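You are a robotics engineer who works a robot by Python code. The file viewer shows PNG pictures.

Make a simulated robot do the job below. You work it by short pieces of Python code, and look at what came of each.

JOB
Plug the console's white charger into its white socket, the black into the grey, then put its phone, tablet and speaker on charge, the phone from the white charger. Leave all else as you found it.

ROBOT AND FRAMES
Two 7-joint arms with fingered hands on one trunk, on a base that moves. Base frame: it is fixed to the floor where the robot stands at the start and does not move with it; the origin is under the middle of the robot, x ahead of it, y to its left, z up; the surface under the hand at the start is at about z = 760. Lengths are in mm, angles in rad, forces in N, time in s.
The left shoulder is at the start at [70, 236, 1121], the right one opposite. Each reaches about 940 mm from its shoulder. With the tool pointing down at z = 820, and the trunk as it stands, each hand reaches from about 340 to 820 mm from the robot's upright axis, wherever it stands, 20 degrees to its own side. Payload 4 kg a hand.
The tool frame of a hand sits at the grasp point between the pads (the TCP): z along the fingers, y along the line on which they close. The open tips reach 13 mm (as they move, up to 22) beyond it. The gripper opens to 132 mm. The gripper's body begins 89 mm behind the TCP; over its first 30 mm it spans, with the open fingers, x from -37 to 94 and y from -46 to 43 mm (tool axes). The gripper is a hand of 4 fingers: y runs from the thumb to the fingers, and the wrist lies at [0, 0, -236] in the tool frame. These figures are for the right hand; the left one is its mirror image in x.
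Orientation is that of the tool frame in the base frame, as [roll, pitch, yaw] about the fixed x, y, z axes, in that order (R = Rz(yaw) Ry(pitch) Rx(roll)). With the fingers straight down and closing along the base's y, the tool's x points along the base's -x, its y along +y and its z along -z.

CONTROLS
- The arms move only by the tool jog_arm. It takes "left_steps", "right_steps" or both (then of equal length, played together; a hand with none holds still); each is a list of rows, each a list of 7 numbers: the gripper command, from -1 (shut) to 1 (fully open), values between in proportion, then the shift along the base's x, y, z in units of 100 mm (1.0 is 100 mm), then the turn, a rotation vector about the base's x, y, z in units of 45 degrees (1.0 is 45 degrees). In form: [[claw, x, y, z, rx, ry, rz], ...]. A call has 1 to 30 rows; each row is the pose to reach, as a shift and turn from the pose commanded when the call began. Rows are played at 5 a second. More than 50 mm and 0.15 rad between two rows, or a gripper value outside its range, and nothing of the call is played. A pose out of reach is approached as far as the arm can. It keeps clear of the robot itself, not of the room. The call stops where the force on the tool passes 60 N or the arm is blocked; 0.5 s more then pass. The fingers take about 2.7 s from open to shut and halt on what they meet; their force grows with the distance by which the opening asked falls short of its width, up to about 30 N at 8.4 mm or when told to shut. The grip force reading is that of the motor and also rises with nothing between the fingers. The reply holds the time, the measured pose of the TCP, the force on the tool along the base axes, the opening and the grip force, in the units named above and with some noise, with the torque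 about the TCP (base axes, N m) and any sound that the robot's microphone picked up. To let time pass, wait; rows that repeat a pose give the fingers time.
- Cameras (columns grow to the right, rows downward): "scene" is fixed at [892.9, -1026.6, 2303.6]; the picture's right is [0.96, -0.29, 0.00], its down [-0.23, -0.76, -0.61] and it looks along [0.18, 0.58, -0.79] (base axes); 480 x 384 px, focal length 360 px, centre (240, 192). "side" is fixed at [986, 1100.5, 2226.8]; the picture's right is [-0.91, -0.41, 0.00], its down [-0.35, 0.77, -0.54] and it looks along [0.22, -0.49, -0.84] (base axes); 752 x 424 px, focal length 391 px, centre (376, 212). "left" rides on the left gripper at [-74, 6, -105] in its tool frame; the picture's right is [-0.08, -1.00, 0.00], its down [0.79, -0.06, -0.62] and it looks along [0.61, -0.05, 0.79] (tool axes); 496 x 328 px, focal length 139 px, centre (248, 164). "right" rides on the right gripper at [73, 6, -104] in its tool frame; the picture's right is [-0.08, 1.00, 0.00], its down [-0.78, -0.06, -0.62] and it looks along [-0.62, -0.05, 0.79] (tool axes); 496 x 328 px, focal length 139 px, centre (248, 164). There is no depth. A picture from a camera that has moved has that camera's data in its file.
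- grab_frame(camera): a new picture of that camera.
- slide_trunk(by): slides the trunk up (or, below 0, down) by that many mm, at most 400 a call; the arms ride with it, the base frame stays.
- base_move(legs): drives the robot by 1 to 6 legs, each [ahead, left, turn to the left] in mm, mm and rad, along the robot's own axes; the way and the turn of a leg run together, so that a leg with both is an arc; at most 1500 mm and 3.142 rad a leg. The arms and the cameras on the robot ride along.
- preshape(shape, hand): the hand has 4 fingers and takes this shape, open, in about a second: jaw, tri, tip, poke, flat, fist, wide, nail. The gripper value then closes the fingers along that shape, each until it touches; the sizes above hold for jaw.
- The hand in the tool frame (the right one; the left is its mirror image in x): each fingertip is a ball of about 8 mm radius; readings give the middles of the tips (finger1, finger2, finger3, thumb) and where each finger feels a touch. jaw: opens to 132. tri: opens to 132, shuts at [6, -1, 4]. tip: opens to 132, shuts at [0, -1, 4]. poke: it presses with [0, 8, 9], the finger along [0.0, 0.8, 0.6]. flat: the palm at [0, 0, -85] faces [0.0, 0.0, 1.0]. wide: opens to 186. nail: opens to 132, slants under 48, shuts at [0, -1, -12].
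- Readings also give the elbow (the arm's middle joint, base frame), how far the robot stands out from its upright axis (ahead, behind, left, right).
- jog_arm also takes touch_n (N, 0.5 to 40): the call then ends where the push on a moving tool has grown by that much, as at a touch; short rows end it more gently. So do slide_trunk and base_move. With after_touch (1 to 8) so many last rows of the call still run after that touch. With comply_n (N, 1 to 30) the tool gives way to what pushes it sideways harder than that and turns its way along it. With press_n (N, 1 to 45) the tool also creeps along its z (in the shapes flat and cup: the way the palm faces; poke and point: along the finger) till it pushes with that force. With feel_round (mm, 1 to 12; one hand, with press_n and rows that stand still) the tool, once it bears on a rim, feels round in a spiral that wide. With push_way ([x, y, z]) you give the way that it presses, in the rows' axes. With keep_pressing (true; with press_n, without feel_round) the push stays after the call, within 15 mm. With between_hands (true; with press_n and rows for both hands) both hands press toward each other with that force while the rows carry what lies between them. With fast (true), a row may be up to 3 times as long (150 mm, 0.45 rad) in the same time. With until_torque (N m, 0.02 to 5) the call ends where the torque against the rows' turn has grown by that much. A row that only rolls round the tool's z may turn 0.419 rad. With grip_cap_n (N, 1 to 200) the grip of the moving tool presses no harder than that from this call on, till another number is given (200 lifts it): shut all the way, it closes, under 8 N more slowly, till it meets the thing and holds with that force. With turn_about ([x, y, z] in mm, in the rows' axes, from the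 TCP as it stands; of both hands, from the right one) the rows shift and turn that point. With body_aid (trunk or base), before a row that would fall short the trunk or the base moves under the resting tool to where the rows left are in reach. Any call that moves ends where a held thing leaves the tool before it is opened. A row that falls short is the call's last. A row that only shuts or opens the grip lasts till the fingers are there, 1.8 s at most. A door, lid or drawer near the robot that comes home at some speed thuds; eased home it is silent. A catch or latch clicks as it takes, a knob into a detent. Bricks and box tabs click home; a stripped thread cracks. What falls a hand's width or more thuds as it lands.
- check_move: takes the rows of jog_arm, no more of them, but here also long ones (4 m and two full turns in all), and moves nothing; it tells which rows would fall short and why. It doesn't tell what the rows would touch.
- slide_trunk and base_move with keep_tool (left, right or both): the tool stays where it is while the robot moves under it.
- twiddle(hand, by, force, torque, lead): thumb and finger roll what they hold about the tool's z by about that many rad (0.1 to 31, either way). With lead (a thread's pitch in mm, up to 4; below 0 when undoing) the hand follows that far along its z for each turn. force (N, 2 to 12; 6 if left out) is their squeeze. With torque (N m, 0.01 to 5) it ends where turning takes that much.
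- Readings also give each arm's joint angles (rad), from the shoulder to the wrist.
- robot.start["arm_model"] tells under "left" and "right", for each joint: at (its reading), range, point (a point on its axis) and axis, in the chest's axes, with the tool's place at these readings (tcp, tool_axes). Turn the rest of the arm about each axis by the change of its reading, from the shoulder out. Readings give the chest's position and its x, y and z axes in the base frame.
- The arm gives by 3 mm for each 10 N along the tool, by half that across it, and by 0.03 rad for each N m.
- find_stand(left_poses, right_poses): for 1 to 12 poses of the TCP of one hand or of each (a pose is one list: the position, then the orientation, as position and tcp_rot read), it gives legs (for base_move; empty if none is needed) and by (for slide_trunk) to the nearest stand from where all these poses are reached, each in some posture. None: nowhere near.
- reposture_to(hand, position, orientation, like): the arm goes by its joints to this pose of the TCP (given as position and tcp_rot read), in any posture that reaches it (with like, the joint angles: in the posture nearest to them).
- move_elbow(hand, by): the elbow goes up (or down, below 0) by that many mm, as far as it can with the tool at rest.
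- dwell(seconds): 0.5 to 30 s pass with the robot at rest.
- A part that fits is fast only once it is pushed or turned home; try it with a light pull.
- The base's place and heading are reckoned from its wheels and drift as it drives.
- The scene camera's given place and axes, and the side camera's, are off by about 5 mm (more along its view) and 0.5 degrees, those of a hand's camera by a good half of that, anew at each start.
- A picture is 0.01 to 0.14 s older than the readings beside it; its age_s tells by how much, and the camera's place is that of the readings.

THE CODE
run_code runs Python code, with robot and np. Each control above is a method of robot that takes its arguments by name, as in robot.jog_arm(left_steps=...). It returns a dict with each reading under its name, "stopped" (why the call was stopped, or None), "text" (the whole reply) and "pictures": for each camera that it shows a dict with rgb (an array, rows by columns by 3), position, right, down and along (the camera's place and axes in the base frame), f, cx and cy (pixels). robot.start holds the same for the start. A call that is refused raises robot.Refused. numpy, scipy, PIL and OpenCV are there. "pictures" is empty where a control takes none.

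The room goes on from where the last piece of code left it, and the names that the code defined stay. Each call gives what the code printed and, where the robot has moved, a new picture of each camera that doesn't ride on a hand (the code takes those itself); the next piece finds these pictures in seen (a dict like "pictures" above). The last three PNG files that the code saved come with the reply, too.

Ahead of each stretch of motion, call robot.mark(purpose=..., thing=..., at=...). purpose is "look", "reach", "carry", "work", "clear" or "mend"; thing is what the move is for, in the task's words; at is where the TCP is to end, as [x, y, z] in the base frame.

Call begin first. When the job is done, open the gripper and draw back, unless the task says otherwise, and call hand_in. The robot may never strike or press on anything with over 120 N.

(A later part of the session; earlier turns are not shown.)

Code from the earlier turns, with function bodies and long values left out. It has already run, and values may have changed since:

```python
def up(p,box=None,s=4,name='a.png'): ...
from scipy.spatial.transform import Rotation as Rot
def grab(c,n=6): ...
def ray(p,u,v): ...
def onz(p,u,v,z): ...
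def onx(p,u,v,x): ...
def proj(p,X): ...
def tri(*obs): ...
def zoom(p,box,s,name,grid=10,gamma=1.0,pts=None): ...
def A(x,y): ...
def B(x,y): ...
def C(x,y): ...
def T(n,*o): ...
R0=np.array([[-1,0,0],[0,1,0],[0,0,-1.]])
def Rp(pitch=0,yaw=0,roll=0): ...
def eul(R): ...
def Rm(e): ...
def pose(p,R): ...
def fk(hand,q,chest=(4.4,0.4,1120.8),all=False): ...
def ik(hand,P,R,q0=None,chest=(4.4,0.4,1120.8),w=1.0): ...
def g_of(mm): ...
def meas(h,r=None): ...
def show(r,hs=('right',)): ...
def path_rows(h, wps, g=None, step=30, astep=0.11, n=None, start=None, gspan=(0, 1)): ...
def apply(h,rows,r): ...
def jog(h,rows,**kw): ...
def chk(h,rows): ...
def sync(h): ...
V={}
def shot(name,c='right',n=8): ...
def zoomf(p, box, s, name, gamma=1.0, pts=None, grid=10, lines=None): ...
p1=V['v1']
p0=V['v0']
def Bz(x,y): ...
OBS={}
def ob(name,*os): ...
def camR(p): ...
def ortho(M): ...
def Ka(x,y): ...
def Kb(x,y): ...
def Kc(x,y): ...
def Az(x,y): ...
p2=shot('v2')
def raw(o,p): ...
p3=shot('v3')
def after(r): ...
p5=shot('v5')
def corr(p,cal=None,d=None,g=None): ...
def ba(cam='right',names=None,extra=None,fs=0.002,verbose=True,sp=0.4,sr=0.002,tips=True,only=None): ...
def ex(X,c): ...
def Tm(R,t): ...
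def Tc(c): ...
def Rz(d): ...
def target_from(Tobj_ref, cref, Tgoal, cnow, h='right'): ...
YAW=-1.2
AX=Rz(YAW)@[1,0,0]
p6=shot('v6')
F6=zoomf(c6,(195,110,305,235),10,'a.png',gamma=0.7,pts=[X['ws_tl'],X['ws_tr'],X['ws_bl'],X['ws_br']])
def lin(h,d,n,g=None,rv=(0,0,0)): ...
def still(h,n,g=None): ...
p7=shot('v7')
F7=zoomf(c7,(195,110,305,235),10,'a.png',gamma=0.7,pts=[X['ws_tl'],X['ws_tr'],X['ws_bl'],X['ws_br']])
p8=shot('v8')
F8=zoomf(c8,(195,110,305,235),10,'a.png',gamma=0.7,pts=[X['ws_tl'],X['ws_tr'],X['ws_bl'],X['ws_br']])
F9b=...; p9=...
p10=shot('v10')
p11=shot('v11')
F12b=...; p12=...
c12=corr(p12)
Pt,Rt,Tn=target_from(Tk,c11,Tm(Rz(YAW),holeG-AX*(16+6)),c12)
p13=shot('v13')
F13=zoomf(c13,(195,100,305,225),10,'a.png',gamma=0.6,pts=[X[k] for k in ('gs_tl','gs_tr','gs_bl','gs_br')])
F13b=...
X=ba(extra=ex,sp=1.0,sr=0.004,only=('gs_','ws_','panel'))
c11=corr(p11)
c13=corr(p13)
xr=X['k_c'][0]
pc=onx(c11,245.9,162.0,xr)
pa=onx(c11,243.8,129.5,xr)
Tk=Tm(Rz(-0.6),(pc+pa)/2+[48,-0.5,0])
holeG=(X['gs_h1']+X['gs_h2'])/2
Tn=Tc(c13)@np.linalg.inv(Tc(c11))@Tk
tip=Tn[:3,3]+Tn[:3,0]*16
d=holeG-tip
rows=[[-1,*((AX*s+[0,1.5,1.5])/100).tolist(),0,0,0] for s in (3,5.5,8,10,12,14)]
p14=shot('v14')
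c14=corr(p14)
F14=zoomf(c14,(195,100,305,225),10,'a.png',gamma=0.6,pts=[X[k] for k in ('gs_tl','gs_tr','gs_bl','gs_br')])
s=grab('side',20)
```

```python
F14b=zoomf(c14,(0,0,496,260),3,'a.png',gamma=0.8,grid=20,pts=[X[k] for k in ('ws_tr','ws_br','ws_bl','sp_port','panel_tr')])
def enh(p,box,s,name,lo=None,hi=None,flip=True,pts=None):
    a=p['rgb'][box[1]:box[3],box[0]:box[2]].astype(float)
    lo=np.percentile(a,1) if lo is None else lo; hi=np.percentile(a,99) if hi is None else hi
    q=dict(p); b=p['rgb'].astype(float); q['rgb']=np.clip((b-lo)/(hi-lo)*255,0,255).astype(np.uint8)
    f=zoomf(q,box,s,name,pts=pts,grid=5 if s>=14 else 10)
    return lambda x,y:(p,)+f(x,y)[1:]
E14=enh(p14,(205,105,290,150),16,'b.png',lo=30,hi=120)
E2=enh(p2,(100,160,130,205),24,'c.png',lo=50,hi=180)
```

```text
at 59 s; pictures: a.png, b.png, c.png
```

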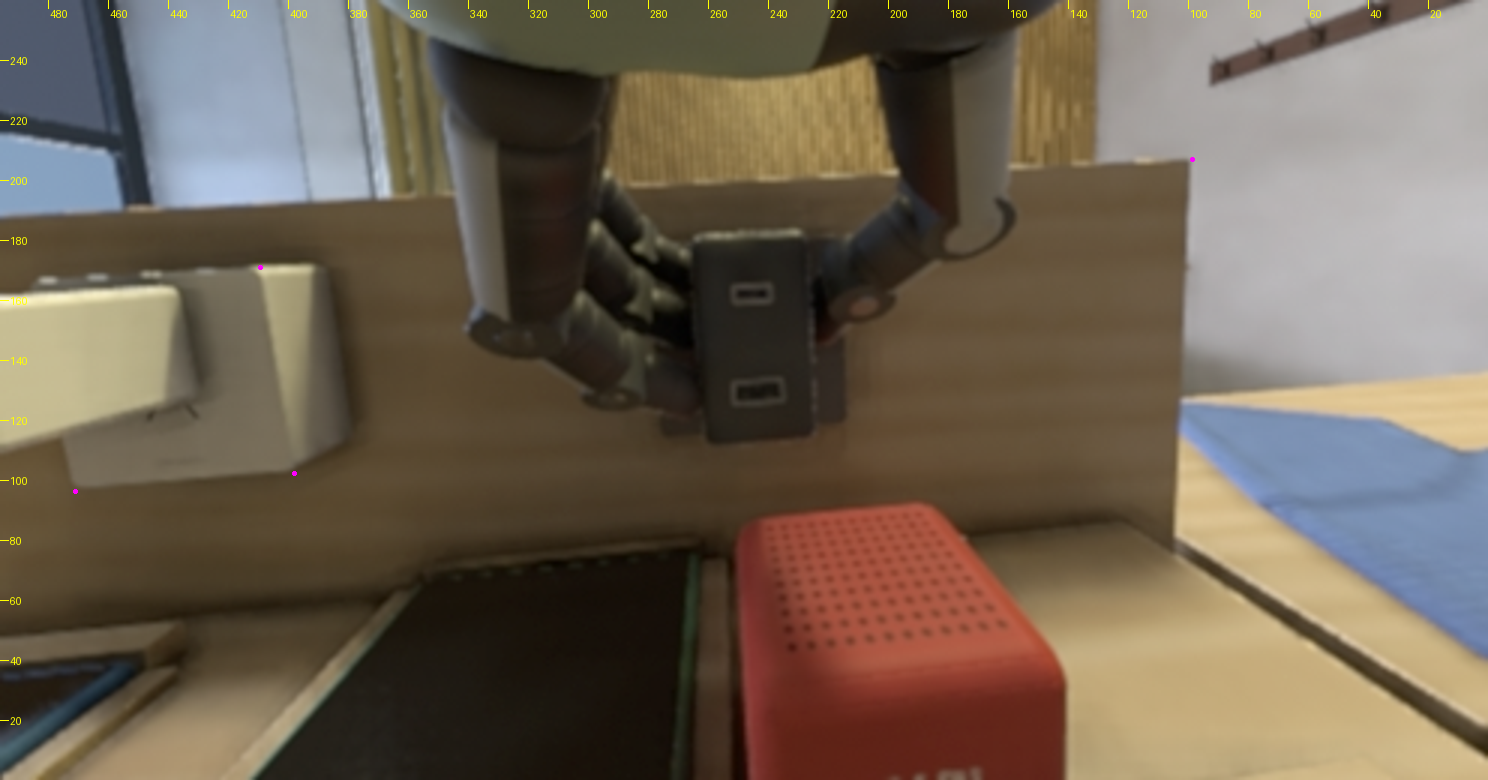

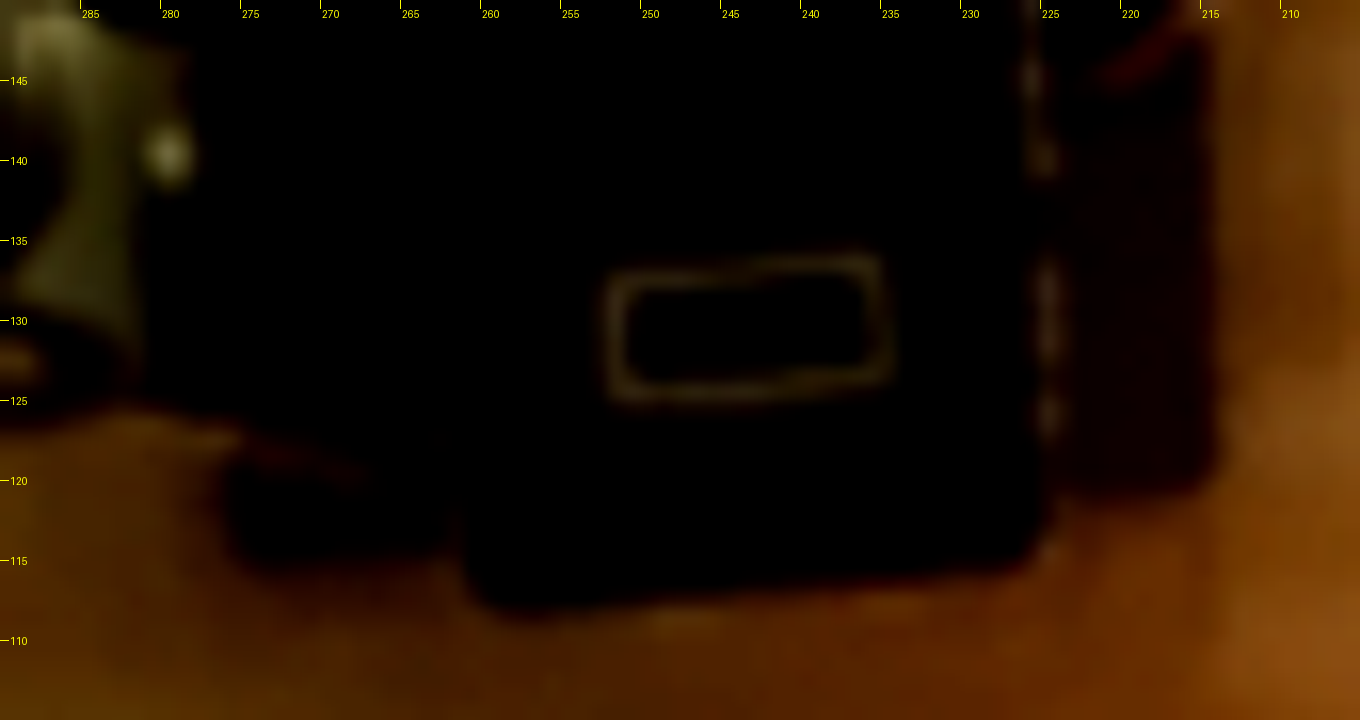

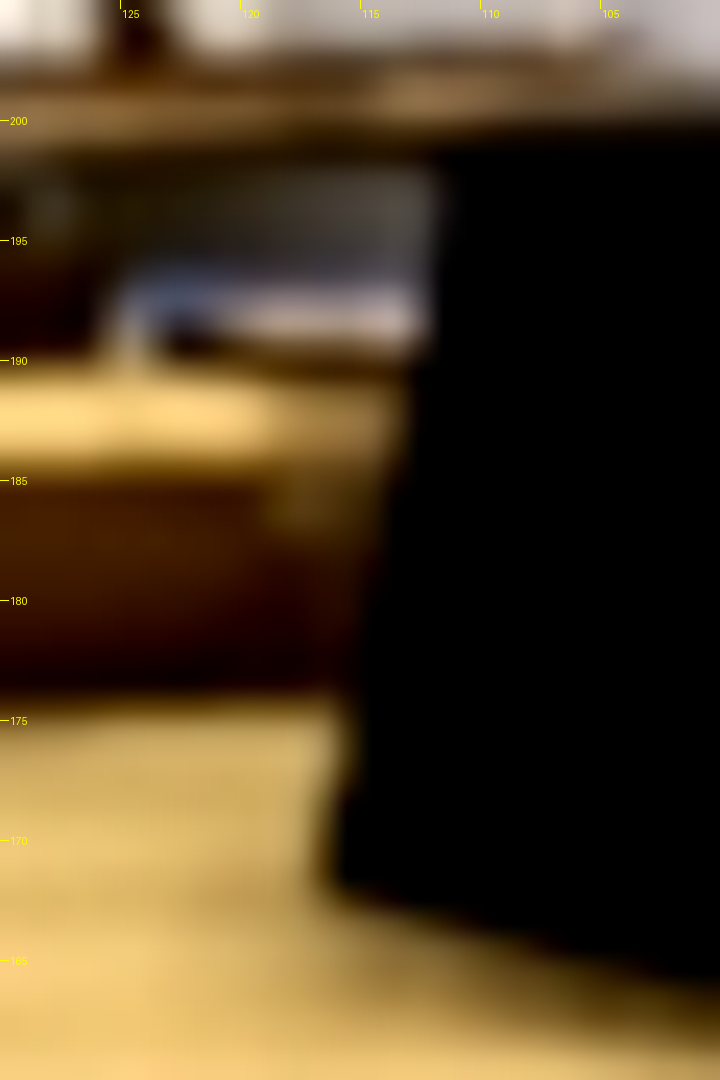

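```python
ob('ws_tr',raw(F14b(259,266),p14)); ob('ws_br',raw(F14b(293,470),p14)); ob('ws_bl',raw(F14b(76,488),p14))
ob('gs_br',E14(1222,490)); ob('gs_bl',E14(222,572)); ob('panel_tr',raw(F14b(1190,159),p14))
ob('ws_br',raw(F7(922,1150),p7),raw(F8(805,960),p8),raw(F6(877,1081),p6)); ob('ws_bl',raw(F7(258,1186),p7)); ob('ws_tr',raw(F8(793,421),p8)); ob('ws_tl',raw(F8(222,444),p8))
ob('wc_port',raw(F8(508,680),p8)); OBS['wc_port'].pop()
X=ba(extra=ex,sp=1.0,sr=0.004,only=('gs_','ws_','panel'))
p11['d']=p10['d']; p3['d']=p2['d']
c11=corr(p11); c3=corr(p3)
for k in ['v6','v7','v8','v12','v13','v14']: print(k,V[k]['d'][:3].round(2),np.degrees(V[k]['d'][3:]).round(2))
xr=X['k_c'][0]; pc=onx(c11,245.9,162.0,xr); pa=onx(c11,243.8,129.5,xr)
Tk=Tm(Rz(-0.6),(pc+pa)/2+[48,-0.5,0]); holeG=(X['gs_h1']+X['gs_h2'])/2; holeW=(X['ws_h1']+X['ws_h2'])/2
for p in (p13,p14):
    Tn=Tc(corr(p))@np.linalg.inv(Tc(c11))@Tk; tip=Tn[:3,3]+Tn[:3,0]*16; d=holeG-tip; print('black: hole - tip',d.round(2),p['P'])
port=onx(c3,246.2,139.2,X['w_port'][0]+0.5); ft=onx(c3,248.7,177.4,X['w_port'][0]+50.5)
Tw=Tm(Rz(-2.5),np.array([ft[0],ft[1],port[2]+0.3]))
for p in (p6,p7):
    Tn=Tc(corr(p))@np.linalg.inv(Tc(c3))@Tw; tip=Tn[:3,3]+Tn[:3,0]*(16 if p is p6 else 3); d=holeW-tip; print('white: hole - tip',d.round(2),p['P'])
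```

```text
cost 53.6 cal [-0.35  1.47 -7.34] [-0.366  0.196 -0.262] -0.0004 sd [0.91 0.89 2.23] [0.21 0.16 0.12] drift {0: array([-0.0347,  0.2217, -0.0012])}
ws_bl [928.6  88.8 872.1] [2.4 1.3 1.2] [[-0.3, 0.5], [-0.1, 0.0], [0.1, -0.4], [0.2, 0.1], [0.3, -0.0], [-0.6, 0.1]]
ws_br [926.5   3.1 872.3] [2.3 1.1 1.2] [[0.6, -0.0], [0.5, 0.9], [0.0, -0.3], [-0.9, 0.8], [0.0, -0.1], [-0.2, 0.0], [0.4, -0.2], [0.0, -0.0], [-0.1, 0.0]]
ws_h1 [927.6  54.7 930.3] [2.3 1.2 1.1] [[-0.4, 0.1], [-0.1, -0.1], [0.0, -0.0], [0.1, -0.2]]
ws_h2 [927.3  37.9 930.2] [2.3 1.1 1.1] [[-0.1, 0.0], [0.1, -0.1], [-0.1, 0.1], [0.1, -0.0]]
ws_h3 [927.6  54.5 901.1] [2.3 1.3 1.2] [[0.5, -0.1], [0.0, -0.2], [-0.2, 0.1]]
ws_h4 [927.3  38.3 901. ] [2.3 1.2 1.2] [[-0.1, 0.0], [-0.1, 0.1], [0.1, 0.0]]
gs_bl [ 923.9 -150.8  873.3] [2.3 1.1 1.1] [[-0.0, 0.5], [-0.2, 0.1], [0.3, 0.0], [0.0, -0.2], [-0.1, -0.0]]
ws_tl [928.2  89.9 958.8] [2.4 1.2 1.1] [[-0.1, -0.3], [0.1, -0.1], [-0.1, 0.2], [0.0, -0.2]]
ws_tr [926.3   3.2 958.8] [2.3 1.1 1.1] [[0.7, -0.4], [0.4, 0.0], [0.3, -0.0], [-0.2, 0.4], [-0.2, -0.1], [-0.1, -0.0], [-0.1, 0.1]]
gs_h1 [ 923.3 -185.8  930.2] [2.3 1.2 1.1] [[0.1, 0.1], [-0.1, 0.1], [-0.0, 0.1], [0.0, -0.1]]
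gs_h2 [ 923.  -201.8  930.2] [2.3 1.3 1.1] [[-0.2, 0.1], [-0.0, 0.2], [0.2, -0.1], [-0.0, 0.0]]
gs_h3 [ 923.3 -186.   901.1] [2.3 1.3 1.1] [[-0.0, -0.1], [0.0, 0.0]]
gs_h4 [ 923.  -201.6  901. ] [2.3 1.4 1.1] [[-0.1, 0.0], [0.1, -0.0]]
gs_e [ 923.2 -193.8  912.4] [2.3 1.3 1.3] [[-0.0, -0.4], [0.0, 0.2]]
gs_tr [ 922.5 -235.8  957.4] [2.4 1.3 1.2] [[-0.1, -0.1], [-0.2, -0.1], [0.4, 0.1]]
gs_br [ 922.4 -235.3  873.3] [2.4 1.3 1.2] [[-0.0, -0.2], [-0.0, -0.5], [-0.1, 0.4], [0.1, 0.1]]
panel_tr [ 948.9 -434.5  988.1] [3.4 2.9 1.4] [[0.0, 0.2], [0.5, -0.4], [-0.1, -0.1], [0.1, 0.0], [-0.2, 0.2], [-0.1, 0.0]]
gs_tl [ 924.1 -150.7  957.1] [2.3 1.3 1.2] [[0.4, -0.1], [-0.5, 0.0]]
v6 [-0.51  0.16 -0.06] [-0.03 -0.09 -0.03]
v7 [-0.29 -0.77  0.58] [ 0.08 -0.06  0.03]
v8 [-0.09 -0.33 -0.03] [ 0.06 -0.03 -0.03]
v12 [ 0.32 -0.07  0.2 ] [ 0.01 -0.06 -0.04]
v13 [-0.73 -0.36 -0.64] [ 0.19 -0.    0.03]
v14 [-0.62  0.05 -0.18] [ 0.05  0.07 -0.02]
black: hole - tip [7.46 1.81 2.77] [ 868.1 -193.7  934.1]
black: hole - tip [ 1.59 -3.6   2.44] [ 873.7 -188.1  932.5]
white: hole - tip [8.37 0.72 2.07] [874.4  46.7 935.6]
white: hole - tip [ 1.1  -0.01  2.4 ] [894.2  48.6 934.9]
at 59 s; pictures: none, as the robot has not moved
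```

```python
robot.mark(purpose='mend',thing='black charger',at=[892,-192,932.5])
rows=[[-1,*((AX*s+[0,y,0])/100).tolist(),0,0,0] for s,y in ((-3,0),(-4,-2.5),(-3,-3.6),(-1,-3.6),(1,-3.6),(3,-3.6),(5,-3.6),(7,-3.6),(9,-3.6))]
r=jog('right',rows,touch_n=14)
p15=shot('v15'); c15=corr(p15)
F15=zoomf(c15,(195,100,305,225),10,'a.png',gamma=0.6,pts=[X[k] for k in ('gs_tl','gs_tr','gs_bl','gs_br')])
```

```text
t 61.4 stopped stopped in row 9 (right hand): the force on the tool changed by as much as was asked; the commanded pose now lies on the row's line, as far along as the tool got
right [ 874.1 -192.1  932.8] pitch,roll,yaw [46.18  0.22 -1.69] F [-3.6, -0.2, -1.4] T [-0.01, 0.07, 0.0] open 29.8 gf 30.8 q [1.585, 0.85, -1.726, 1.822, -0.897, -0.677, 0.803]
  | right_touch: [[23.0, 16.2, 5.0], [-0.4, 16.2, 5.0], [-22.9, 15.9, 4.4], [-0.4, -17.1, 3.1]]
  | right joints allow a turn about the tool's z of: [2.443, -4.189]
  | stopped in row 9 (right hand): the force on the tool changed by as much as was asked; the commanded pose now lies on the row's line, as far along as the tool got
at 61 s; pictures: scene, side, a.png
```

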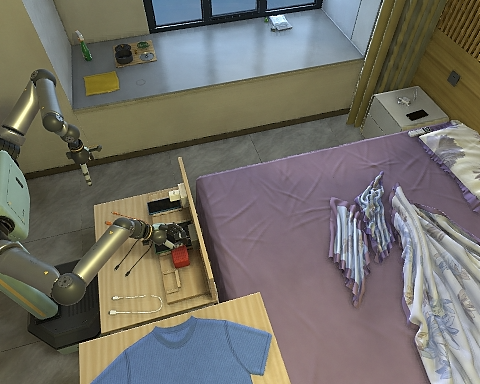

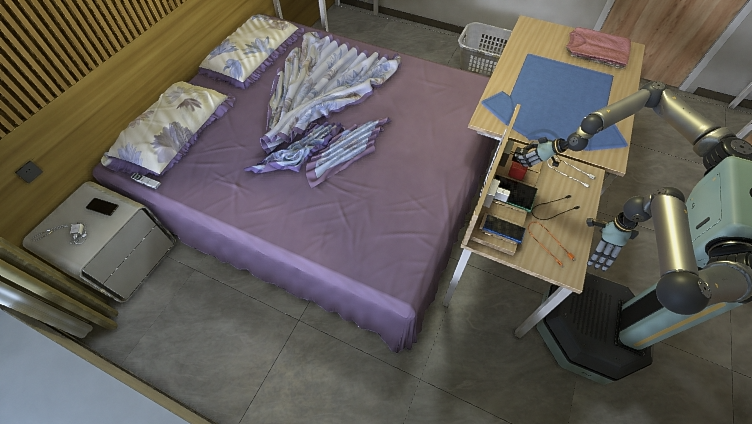

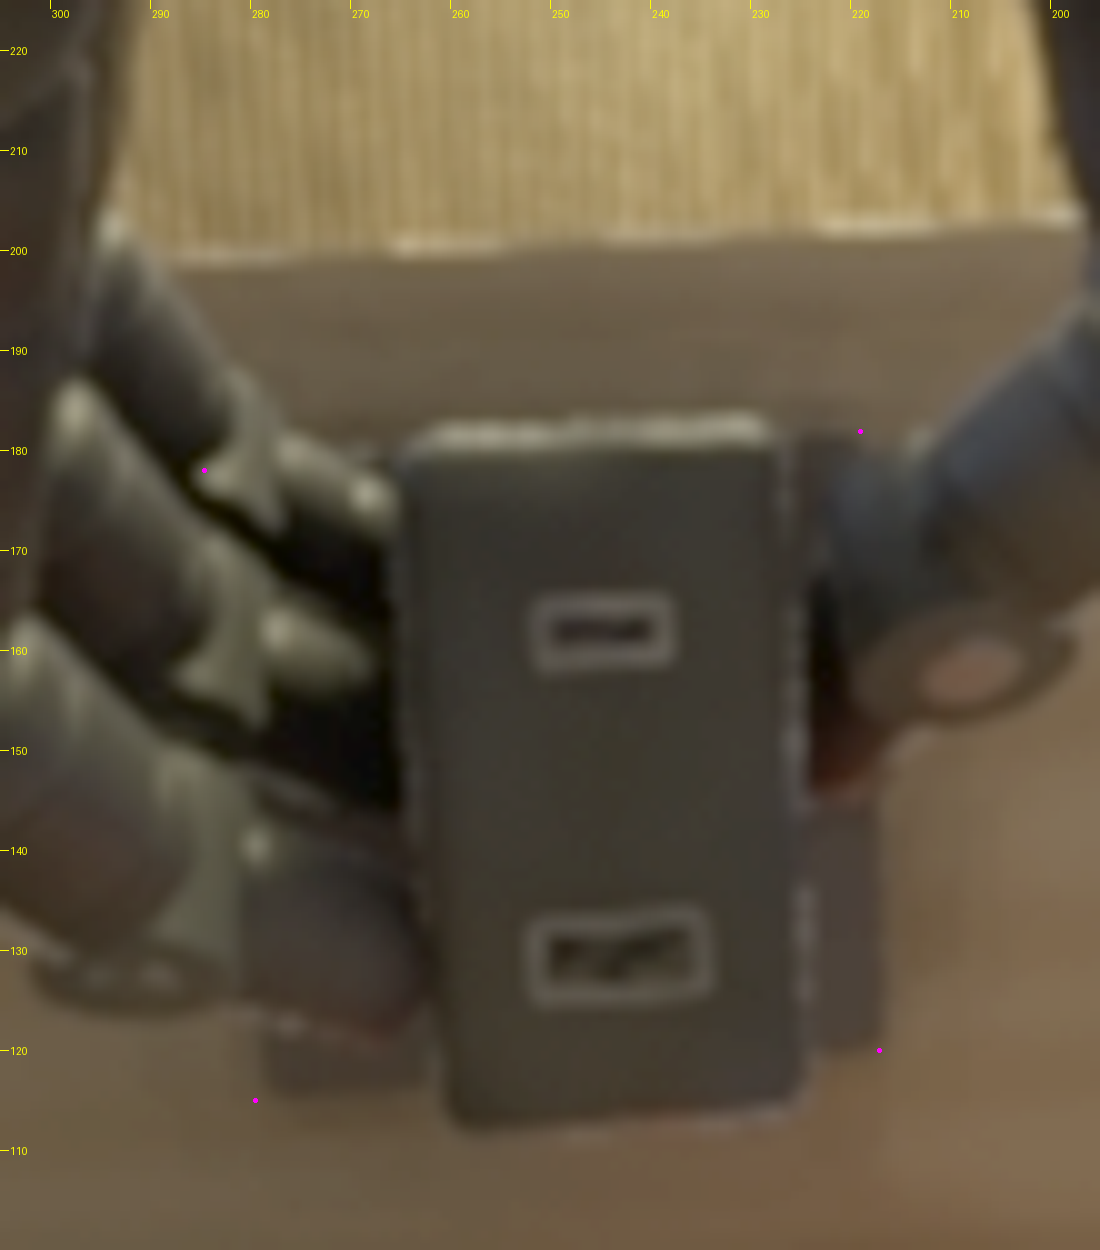

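```python
def ony(p,u,v,y):
    o,d=ray(p,u,v); return o+d*(y-o[1])/d[1]
c1=corr(p1); c2=corr(p2); c0=corr(p0)
yc=(X['k_tl'][1]+X['k_tr'][1])/2; print('centre y',yc,'z',X['k_tl'][2],X['k_bl'][2],X['k_c'][2],X['k_a'][2])
print('v1',ony(c1,134,147.8,yc-1+6.35).round(1),'v2',ony(c2,117.5,184,yc-1+6.35).round(1),ony(c2,117.5,185.5,yc-1+6.35).round(1))
def prongs(x0,y0,z0):
    return [np.array([x0+a,y0+s*6.35,z0+b]) for s in (1,-1) for a in (0,16) for b in (-3.2,3.2)]
pr=prongs(692,yc-1,790.5)
E=enh(c1,(120,128,145,165),28,'a.png',lo=40,hi=170,pts=pr+[X['k_fl']])
E=enh(c2,(100,160,130,205),24,'b.png',lo=40,hi=170,pts=pr+[X['k_fl']])
zoom(c0,(190,155,230,195),24,'c.png',gamma=0.8,pts=pr+[X['k_fl']])
```

```text
centre y -267.02818428336155 z 818.9904441002569 761.7968973912765 804.1765148991459 776.3066188095888
v1 [ 708.5 -261.7  791.8] v2 [ 709.  -261.7  789.3] [ 709.6 -261.7  792.2]
at 61 s; pictures: a.png, b.png, c.png
```

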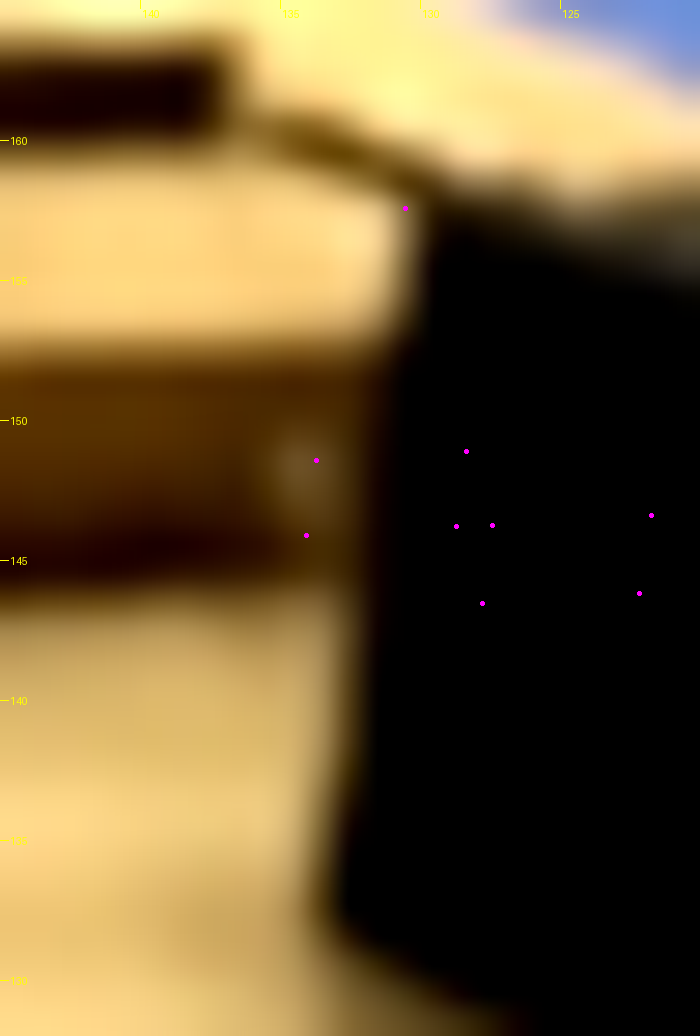

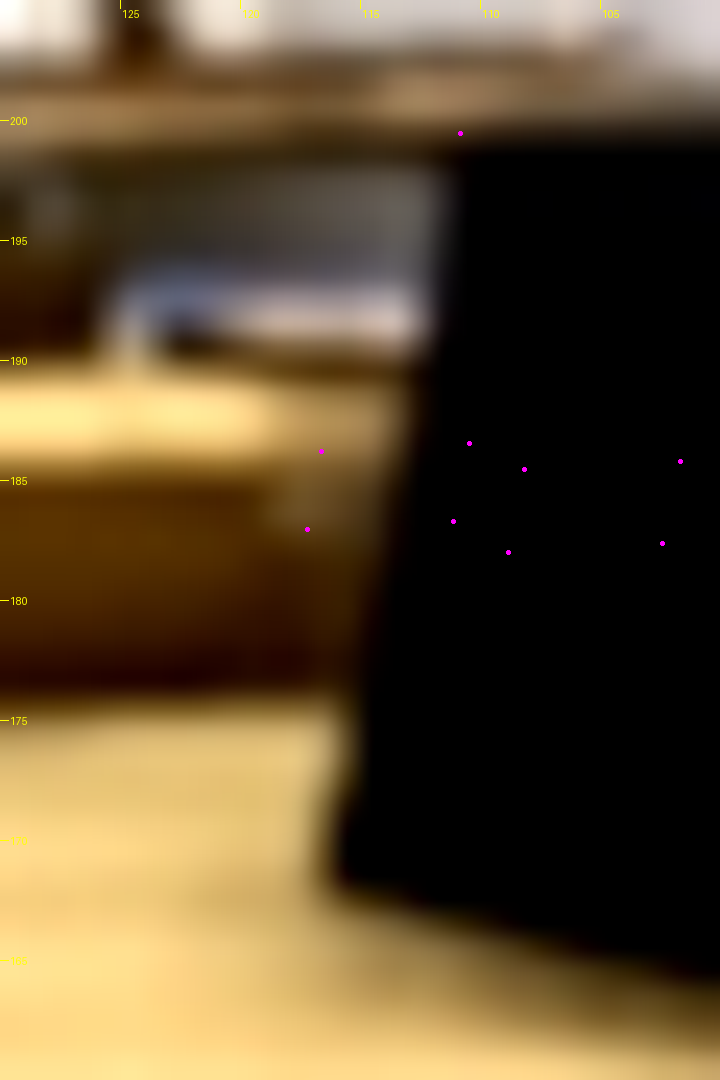

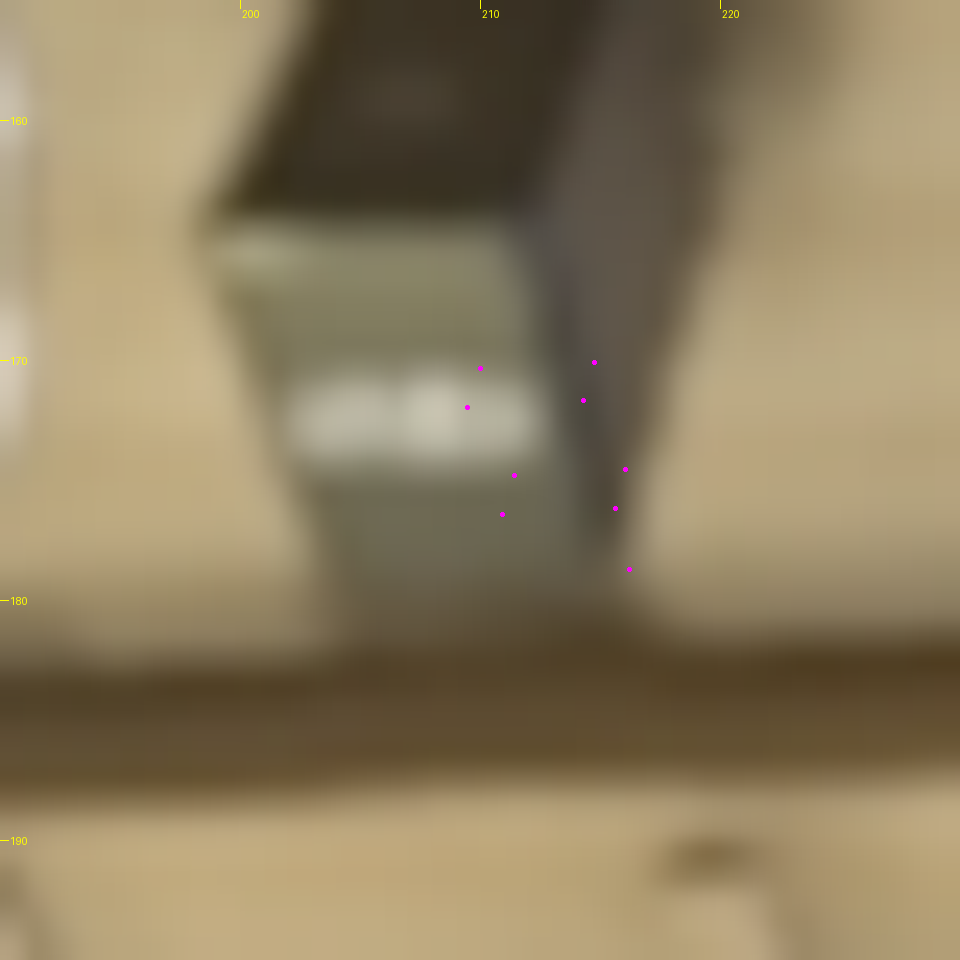

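```python
r=jog('right',[[-1,0,0.008,0,0,0,0]]*7,press_n=25,push_way=AX.tolist()); sync('right')
p16=shot('v16'); c16=corr(p16)
F16=zoomf(c16,(195,100,305,225),10,'a.png',gamma=0.6,pts=[X[k] for k in ('gs_tl','gs_tr','gs_bl','gs_br')])
s=grab('scene',20); zoom(s,(168,210,208,250),20,'b.png',gamma=0.6)
s=grab('side',20); zoom(s,(492,132,532,172),20,'c.png',gamma=0.6)
```

```text
t 63.1 stopped None
right [ 874.8 -192.1  932.5] pitch,roll,yaw [ 4.578e+01  2.000e-02 -1.450e+00] F [-23.6, -1.9, 1.5] T [-0.02, 0.01, 0.03] open 30.1 gf 29.7 q [1.581, 0.838, -1.724, 1.796, -0.899, -0.661, 0.791]
  | left_mean force: [-0.22, -0.06, -0.21]
  | right_mean force: [-22.75, -1.61, 0.31]
  | right_touch: [[23.1, 15.7, 3.0], [0.3, 16.0, 4.8], [-23.3, 16.1, 3.5], [-0.1, -17.9, 3.2]]
  | right joints allow a turn about the tool's z of: [5.585, -4.189]
at 63 s; pictures: scene, side, a.png, b.png, c.png
```

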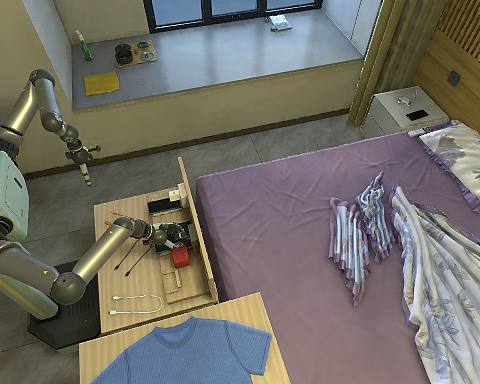

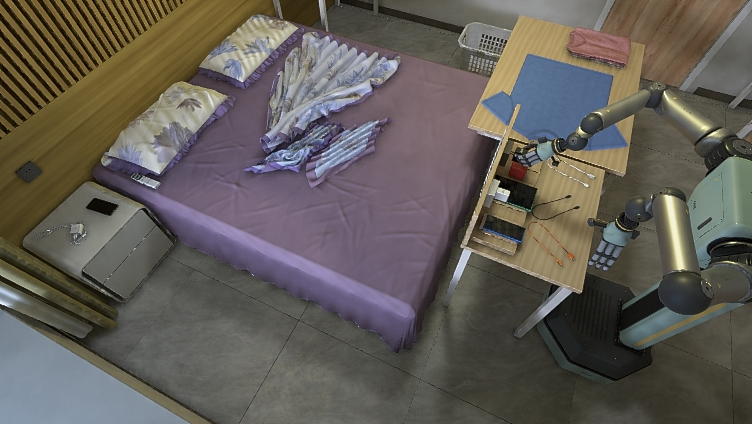

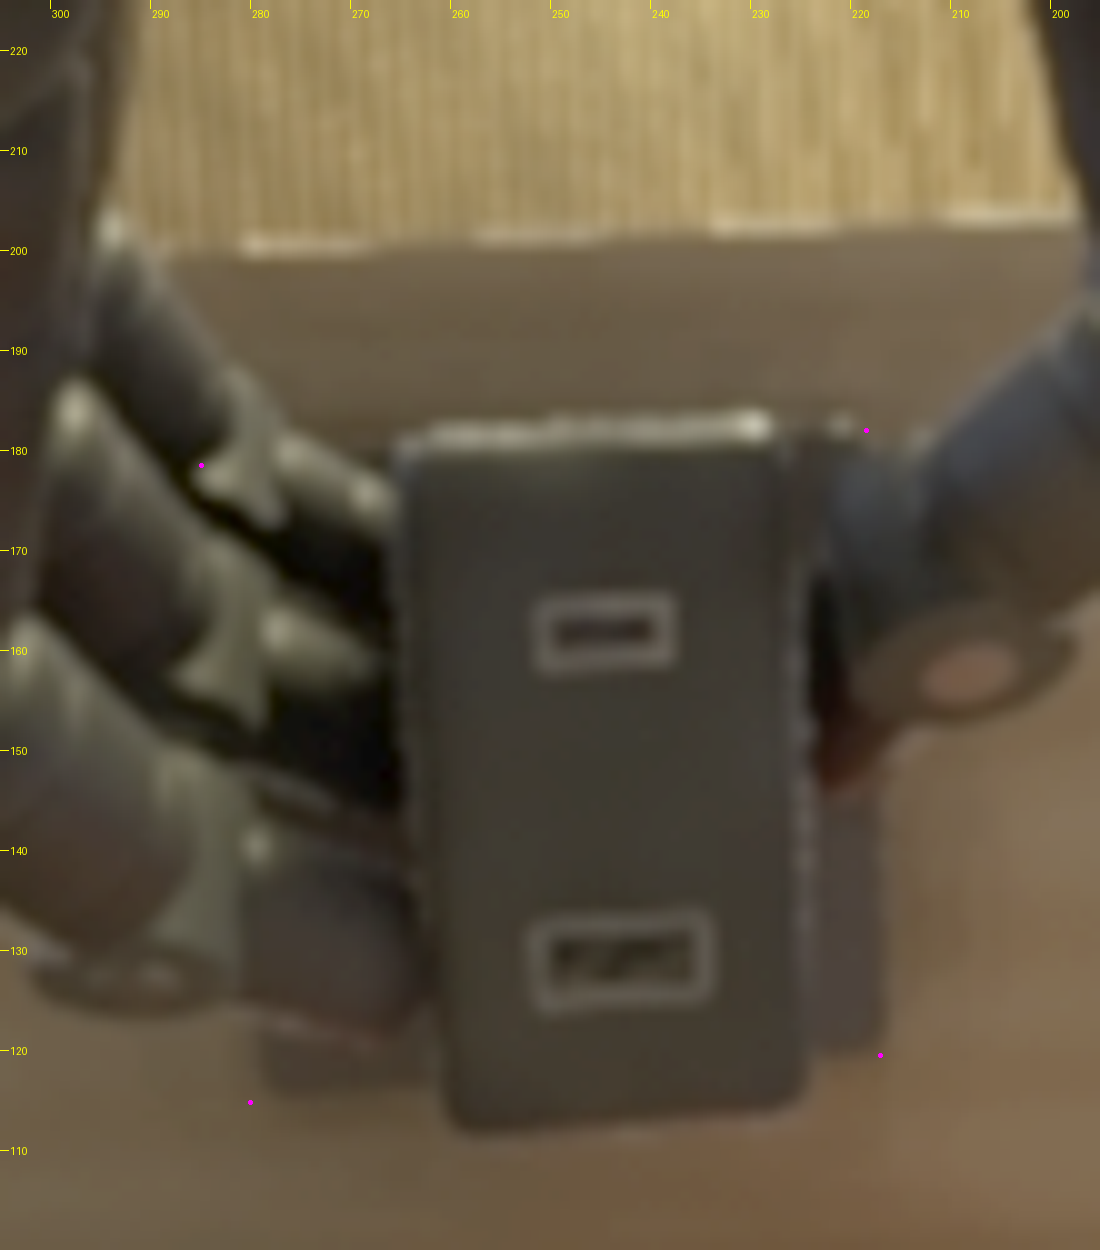

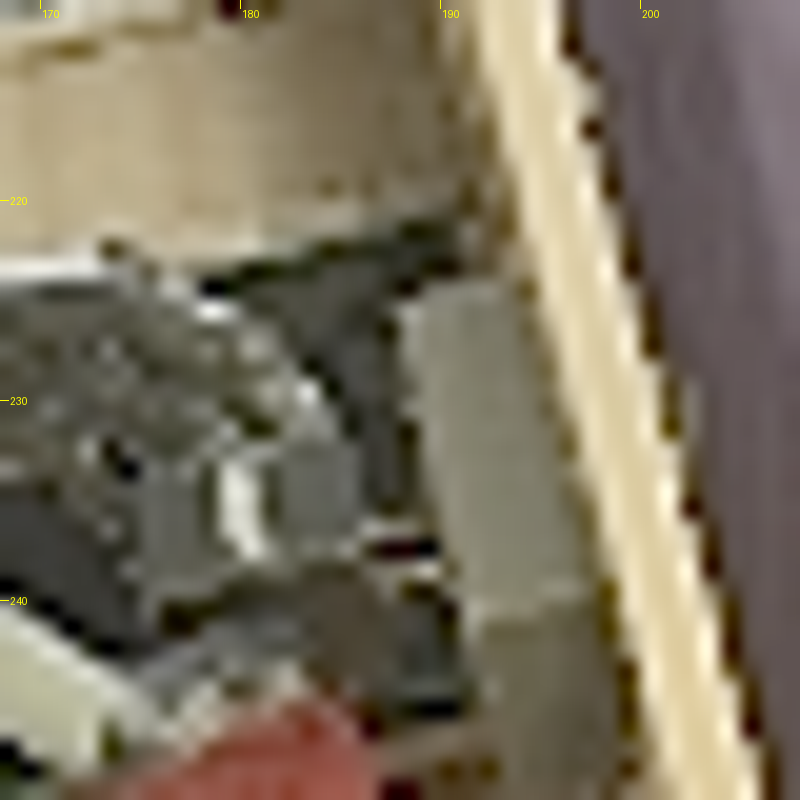

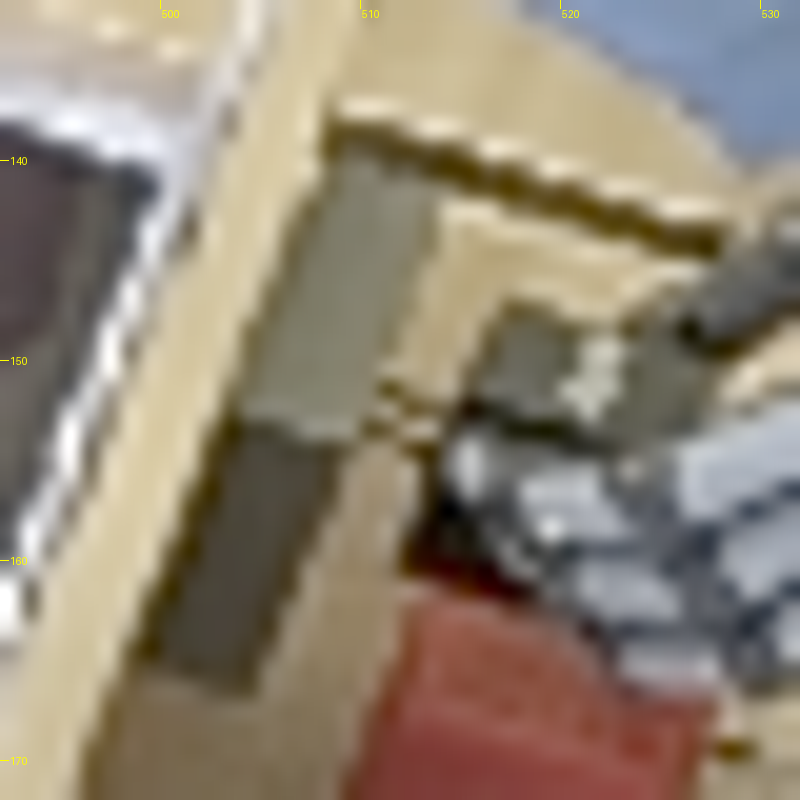

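```python
print('holes',holeW,holeG)
print('v7',onx(corr(p7),*F7(592,967)[1:],874).round(1),'v8',onx(corr(p8),*F8(508,680)[1:],874.5).round(1),'v12',onx(corr(p12),*F12b(85,260)[1:],877.5).round(1),'v9',onx(corr(p9),*F9b(326,198)[1:],877.5).round(1))
print('v6',onx(corr(p6),*F6(588,958)[1:],853.5).round(1))
for p,F,a,b in ((p15,F15,(603,633),(620,958)),(p14,F14,(597,631),(618,955))):
    c=corr(p,d=p14['d']); xr=c['position'][0]+(X['k_c'][0]-c11['position'][0])
    print(((onx(c,*F(*a)[1:],xr)+onx(c,*F(*b)[1:],xr))/2).round(1))
zoomf(corr(p5),(240,180,268,202),40,'a.png',gamma=0.7,grid=5)
zoomf(corr(p5),(88,188,116,210),40,'b.png',gamma=0.5,grid=5)
```

```text
holes [927.41720049  46.29169878 930.29271023] [ 923.16253275 -193.77588836  930.20049338]
v7 [874.   47.2 928.1] v8 [874.5  48.9 928.7] v12 [877.5  49.8 929.5] v9 [877.5  50.  929.6]
v6 [853.5  47.6 928. ]
[ 857.3 -194.8  926.4]
[ 857.7 -189.3  927.6]
at 63 s; pictures: a.png, b.png
```

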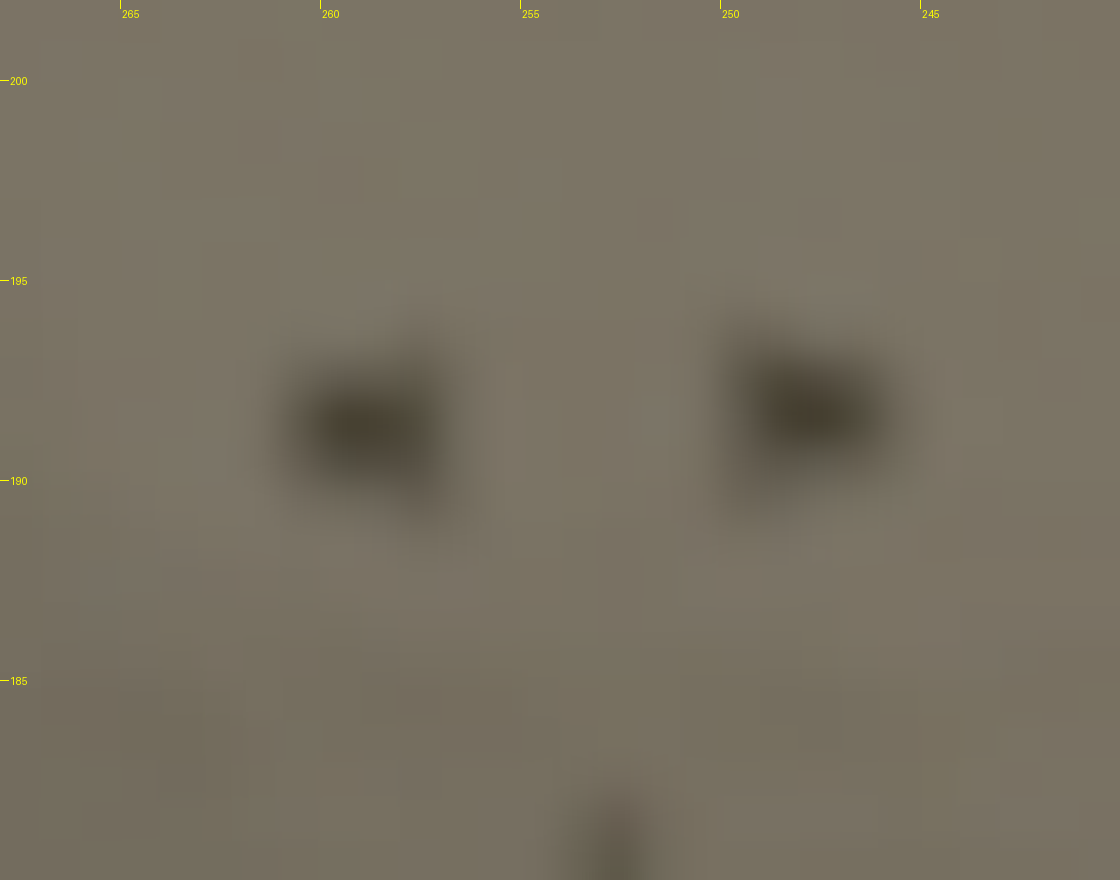

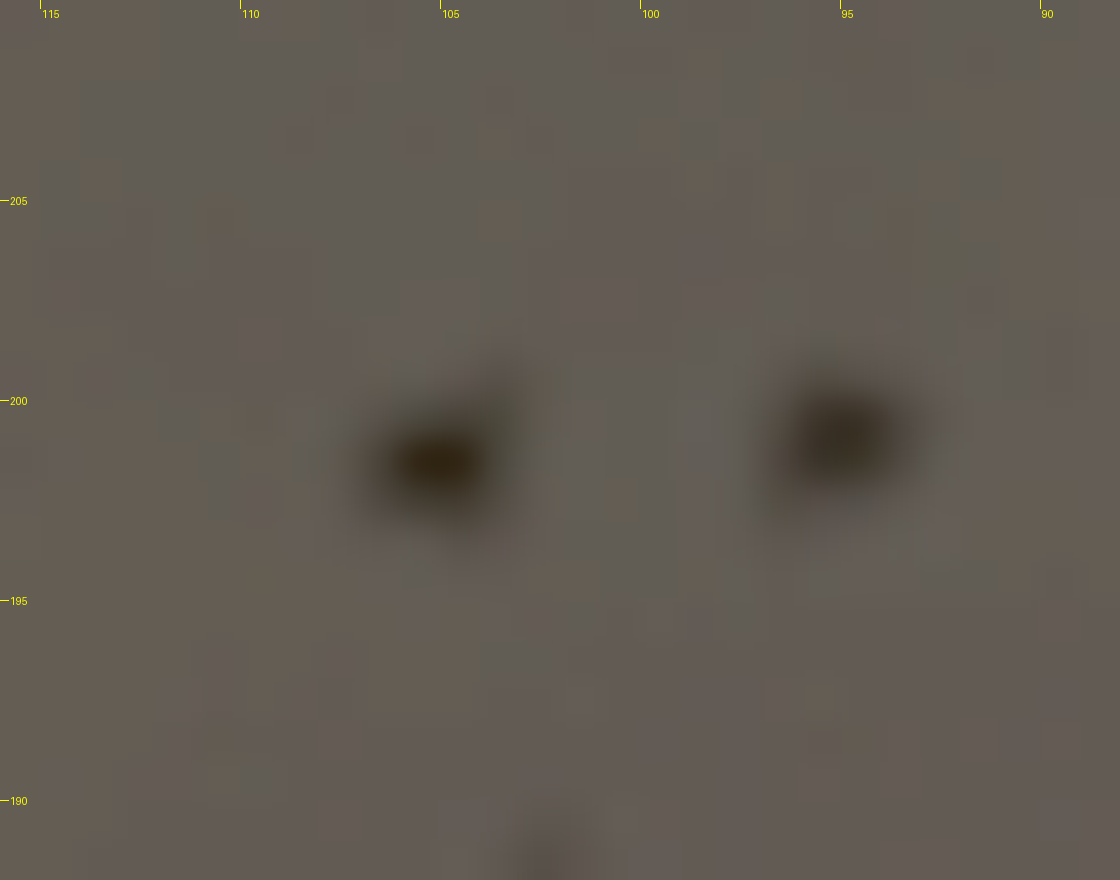

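```python
rows=[[-1,*((AX*s+[0,y,z])/100).tolist(),0,0,0] for s,y,z in ((-6,0,0),(-12,0.3,1),(-14,0.4,2.6))]
r=jog('right',rows); sync('right')
p17=shot('v17'); c17=corr(p17)
F17=zoomf(c17,(195,100,305,225),10,'a.png',gamma=0.6,pts=[X[k] for k in ('gs_tl','gs_tr','gs_bl','gs_br')])
F17b=zoomf(c17,(0,0,496,260),3,'b.png',gamma=0.8,grid=20,pts=[X[k] for k in ('ws_tr','ws_br','ws_bl','sp_port','panel_tr')])
```

```text
t 64.2 stopped None
right [ 871.7 -190.7  936.9] pitch,roll,yaw [46.35  0.26 -1.71] F [0.2, -0.2, -1.2] T [0.01, 0.02, 0.01] open 29.5 gf 30.2 q [1.585, 0.853, -1.714, 1.836, -0.916, -0.682, 0.817]
  | right_touch: [[22.4, 16.2, 4.8], [-0.1, 15.5, 4.9], [-22.8, 16.3, 5.0], [0.5, -18.0, 3.2]]
  | right joints allow a turn about the tool's z of: [5.76, -4.189]
at 64 s; pictures: scene, side, a.png, b.png
```

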